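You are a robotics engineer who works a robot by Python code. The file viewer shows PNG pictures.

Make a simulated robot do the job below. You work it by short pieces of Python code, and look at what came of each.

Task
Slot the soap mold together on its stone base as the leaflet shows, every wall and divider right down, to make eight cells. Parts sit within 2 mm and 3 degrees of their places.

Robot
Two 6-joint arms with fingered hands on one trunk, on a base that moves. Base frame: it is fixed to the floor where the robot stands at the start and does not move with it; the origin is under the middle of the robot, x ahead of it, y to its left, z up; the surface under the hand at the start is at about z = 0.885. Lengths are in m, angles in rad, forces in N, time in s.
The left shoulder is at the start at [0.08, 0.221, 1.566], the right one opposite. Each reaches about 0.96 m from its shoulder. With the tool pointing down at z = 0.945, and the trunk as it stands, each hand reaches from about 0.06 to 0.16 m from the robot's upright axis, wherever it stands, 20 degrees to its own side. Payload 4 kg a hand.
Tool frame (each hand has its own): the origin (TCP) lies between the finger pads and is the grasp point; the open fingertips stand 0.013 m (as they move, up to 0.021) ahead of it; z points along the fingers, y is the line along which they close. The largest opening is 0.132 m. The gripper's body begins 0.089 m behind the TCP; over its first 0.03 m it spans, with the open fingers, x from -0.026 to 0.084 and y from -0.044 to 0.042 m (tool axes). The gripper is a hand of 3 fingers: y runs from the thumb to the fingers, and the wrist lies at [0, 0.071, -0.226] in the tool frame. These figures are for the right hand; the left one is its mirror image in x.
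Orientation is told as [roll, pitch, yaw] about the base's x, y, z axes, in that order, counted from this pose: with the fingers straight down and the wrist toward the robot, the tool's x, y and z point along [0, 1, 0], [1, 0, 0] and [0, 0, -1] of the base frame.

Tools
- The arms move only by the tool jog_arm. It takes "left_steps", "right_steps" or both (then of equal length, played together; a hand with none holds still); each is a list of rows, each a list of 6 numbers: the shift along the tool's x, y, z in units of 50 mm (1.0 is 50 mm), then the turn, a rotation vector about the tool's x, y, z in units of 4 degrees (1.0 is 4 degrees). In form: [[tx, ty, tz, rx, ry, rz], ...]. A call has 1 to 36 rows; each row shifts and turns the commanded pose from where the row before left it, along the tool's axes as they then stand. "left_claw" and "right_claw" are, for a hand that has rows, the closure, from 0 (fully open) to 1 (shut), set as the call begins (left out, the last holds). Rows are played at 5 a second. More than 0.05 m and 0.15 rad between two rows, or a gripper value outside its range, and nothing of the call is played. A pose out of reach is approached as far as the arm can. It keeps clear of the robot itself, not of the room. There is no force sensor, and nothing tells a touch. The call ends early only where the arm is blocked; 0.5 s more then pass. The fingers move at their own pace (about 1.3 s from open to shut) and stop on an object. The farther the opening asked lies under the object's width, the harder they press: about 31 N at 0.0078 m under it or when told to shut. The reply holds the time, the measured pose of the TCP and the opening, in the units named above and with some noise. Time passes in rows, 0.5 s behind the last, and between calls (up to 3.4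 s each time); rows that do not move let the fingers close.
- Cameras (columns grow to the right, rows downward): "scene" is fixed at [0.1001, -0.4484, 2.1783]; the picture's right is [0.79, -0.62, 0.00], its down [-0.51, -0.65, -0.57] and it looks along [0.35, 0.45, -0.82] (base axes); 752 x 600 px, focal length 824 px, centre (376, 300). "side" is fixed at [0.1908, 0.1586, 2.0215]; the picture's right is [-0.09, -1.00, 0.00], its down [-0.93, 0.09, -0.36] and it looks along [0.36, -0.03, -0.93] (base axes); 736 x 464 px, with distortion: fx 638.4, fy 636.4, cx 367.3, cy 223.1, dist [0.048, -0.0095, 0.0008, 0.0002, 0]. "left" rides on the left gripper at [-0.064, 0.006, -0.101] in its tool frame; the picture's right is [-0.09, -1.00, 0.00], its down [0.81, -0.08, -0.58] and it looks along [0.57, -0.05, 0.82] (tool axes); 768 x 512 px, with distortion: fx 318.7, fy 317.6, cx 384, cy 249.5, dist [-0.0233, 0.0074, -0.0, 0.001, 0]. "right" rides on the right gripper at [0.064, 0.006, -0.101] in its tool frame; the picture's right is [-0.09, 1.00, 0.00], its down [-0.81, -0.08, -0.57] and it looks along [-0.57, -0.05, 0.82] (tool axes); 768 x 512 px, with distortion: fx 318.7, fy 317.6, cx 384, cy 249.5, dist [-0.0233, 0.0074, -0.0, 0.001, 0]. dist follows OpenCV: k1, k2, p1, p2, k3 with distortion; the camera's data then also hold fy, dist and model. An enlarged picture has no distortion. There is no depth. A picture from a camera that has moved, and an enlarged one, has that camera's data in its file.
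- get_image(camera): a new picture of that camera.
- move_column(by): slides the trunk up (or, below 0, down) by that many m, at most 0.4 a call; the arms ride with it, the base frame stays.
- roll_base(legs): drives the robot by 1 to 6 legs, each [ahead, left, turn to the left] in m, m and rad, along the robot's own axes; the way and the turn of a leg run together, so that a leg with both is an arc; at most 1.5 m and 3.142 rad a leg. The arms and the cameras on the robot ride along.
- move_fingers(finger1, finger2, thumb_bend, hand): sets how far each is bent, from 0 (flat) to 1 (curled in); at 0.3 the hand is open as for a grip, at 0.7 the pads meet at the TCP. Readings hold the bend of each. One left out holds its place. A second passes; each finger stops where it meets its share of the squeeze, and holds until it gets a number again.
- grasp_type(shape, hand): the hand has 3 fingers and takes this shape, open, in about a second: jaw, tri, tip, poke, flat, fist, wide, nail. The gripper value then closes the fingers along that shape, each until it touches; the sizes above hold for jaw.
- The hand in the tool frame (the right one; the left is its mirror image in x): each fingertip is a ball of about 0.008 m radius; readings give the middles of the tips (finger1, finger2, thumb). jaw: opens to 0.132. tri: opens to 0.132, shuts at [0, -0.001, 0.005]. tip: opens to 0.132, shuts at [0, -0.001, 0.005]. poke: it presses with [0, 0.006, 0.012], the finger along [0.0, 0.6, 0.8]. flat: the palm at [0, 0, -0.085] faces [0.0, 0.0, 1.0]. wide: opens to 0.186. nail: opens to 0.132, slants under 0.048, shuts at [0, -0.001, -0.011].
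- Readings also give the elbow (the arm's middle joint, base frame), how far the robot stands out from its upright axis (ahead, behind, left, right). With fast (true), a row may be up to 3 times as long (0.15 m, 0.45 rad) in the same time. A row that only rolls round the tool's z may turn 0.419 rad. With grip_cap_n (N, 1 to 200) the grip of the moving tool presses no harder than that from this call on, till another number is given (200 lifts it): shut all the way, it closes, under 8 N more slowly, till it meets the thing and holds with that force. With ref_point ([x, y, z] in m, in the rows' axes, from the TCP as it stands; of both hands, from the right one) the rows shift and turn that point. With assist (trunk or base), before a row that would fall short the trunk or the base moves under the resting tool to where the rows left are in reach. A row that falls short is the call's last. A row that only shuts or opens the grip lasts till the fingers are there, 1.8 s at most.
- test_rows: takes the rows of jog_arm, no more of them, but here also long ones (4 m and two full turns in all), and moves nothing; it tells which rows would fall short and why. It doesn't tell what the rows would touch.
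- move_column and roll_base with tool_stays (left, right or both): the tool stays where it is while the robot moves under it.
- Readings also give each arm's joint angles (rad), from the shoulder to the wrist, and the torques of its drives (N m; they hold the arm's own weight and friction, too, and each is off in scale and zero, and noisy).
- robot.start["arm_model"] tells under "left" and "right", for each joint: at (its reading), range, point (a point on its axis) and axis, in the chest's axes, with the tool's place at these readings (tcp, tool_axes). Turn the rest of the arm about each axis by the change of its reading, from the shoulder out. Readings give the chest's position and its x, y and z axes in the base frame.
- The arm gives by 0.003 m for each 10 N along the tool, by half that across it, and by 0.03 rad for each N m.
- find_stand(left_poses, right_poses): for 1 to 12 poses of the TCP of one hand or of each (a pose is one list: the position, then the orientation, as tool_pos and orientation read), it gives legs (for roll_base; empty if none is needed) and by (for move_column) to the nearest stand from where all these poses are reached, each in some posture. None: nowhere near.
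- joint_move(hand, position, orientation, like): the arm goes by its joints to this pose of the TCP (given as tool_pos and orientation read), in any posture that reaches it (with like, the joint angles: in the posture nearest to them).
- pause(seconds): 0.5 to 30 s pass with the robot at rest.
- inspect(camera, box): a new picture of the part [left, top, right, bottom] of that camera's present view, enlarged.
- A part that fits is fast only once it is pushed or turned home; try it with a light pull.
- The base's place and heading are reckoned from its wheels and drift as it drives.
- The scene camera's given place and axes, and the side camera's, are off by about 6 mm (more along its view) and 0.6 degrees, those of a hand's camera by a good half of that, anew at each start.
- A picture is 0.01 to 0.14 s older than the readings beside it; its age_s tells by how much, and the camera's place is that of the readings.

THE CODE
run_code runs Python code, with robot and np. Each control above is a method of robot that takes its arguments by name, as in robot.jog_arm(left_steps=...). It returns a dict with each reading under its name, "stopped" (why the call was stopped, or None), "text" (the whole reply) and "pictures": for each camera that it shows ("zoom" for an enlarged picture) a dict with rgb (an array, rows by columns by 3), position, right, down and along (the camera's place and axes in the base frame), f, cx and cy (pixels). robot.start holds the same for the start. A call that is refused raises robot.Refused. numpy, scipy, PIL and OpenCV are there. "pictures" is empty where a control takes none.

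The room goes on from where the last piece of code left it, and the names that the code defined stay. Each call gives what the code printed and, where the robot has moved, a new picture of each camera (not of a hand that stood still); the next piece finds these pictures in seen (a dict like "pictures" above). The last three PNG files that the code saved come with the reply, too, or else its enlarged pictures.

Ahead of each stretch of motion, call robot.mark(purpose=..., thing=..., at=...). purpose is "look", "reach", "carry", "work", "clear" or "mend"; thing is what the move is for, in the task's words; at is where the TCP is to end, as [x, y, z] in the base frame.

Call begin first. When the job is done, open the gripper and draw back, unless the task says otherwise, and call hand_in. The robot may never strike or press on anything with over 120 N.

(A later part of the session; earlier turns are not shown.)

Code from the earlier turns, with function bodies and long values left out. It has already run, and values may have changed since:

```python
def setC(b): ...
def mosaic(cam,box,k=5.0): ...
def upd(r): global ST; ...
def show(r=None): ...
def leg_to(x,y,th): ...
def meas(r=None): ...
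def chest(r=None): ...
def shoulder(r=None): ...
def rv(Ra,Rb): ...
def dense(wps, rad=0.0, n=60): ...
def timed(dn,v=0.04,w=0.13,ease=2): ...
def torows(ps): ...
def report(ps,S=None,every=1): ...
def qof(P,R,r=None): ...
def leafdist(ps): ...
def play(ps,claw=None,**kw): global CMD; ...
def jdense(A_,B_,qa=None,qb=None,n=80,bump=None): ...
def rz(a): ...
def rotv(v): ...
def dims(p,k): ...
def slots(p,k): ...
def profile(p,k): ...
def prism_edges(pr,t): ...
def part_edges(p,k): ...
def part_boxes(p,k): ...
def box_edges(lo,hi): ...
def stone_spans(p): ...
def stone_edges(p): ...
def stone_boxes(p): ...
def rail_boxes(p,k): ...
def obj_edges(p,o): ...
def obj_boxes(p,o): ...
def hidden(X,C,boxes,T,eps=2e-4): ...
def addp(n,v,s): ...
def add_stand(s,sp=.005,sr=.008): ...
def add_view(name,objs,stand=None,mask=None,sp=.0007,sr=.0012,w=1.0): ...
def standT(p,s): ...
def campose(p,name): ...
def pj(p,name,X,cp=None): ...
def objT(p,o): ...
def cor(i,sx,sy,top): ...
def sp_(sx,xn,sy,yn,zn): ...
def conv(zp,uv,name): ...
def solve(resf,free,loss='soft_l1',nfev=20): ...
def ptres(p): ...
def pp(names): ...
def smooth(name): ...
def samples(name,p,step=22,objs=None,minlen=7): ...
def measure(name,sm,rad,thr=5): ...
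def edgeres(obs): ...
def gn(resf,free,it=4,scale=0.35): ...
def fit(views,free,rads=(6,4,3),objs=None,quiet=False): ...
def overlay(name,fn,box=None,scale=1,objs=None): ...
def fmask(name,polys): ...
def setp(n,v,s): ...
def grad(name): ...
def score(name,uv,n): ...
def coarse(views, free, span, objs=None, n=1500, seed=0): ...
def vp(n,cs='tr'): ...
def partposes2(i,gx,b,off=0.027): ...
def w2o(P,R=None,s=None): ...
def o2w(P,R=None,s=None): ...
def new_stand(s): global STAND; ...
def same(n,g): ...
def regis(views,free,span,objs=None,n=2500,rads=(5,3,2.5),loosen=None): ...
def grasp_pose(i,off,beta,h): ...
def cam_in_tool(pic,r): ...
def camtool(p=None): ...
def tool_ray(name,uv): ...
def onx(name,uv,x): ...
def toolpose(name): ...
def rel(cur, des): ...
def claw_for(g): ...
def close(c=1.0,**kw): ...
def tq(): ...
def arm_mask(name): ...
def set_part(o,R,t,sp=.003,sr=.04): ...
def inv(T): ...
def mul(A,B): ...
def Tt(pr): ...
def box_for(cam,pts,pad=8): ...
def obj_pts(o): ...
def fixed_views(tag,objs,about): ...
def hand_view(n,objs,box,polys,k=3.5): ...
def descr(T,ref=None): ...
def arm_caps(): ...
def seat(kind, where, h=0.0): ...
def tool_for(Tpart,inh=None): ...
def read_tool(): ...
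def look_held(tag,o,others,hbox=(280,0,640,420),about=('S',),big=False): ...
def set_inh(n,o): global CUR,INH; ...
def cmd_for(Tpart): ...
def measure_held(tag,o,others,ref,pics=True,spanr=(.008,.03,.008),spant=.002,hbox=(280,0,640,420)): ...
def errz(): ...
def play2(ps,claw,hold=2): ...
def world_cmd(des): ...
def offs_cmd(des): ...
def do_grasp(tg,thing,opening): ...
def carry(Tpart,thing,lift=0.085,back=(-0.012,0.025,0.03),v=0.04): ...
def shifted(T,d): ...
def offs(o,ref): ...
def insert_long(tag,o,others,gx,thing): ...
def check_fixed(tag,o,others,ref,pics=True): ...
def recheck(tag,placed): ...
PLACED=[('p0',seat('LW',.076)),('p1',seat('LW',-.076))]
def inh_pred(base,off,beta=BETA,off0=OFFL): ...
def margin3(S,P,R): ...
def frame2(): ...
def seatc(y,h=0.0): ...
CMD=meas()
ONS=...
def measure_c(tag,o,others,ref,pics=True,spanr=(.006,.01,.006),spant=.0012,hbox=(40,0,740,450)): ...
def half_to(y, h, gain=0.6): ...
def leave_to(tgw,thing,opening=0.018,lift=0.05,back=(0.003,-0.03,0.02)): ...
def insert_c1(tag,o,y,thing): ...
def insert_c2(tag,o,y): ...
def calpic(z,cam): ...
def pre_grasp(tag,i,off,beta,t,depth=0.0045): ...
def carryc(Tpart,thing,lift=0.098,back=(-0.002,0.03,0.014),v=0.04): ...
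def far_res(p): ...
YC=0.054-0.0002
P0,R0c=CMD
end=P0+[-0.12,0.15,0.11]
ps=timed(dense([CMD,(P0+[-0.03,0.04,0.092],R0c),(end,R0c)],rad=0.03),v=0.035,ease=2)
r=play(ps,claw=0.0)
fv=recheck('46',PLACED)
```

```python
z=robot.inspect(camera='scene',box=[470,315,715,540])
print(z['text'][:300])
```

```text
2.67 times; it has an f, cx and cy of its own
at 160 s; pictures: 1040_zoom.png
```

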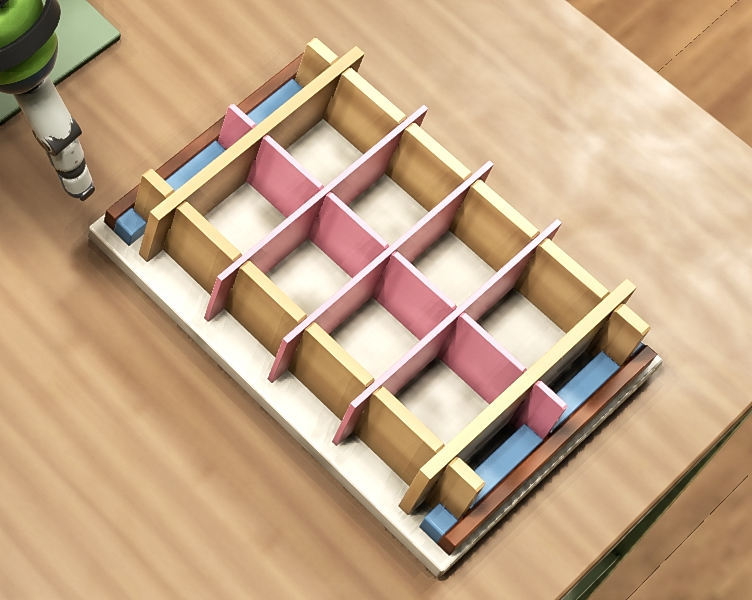

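Request:
hand_in()

```text
Handed in.
```

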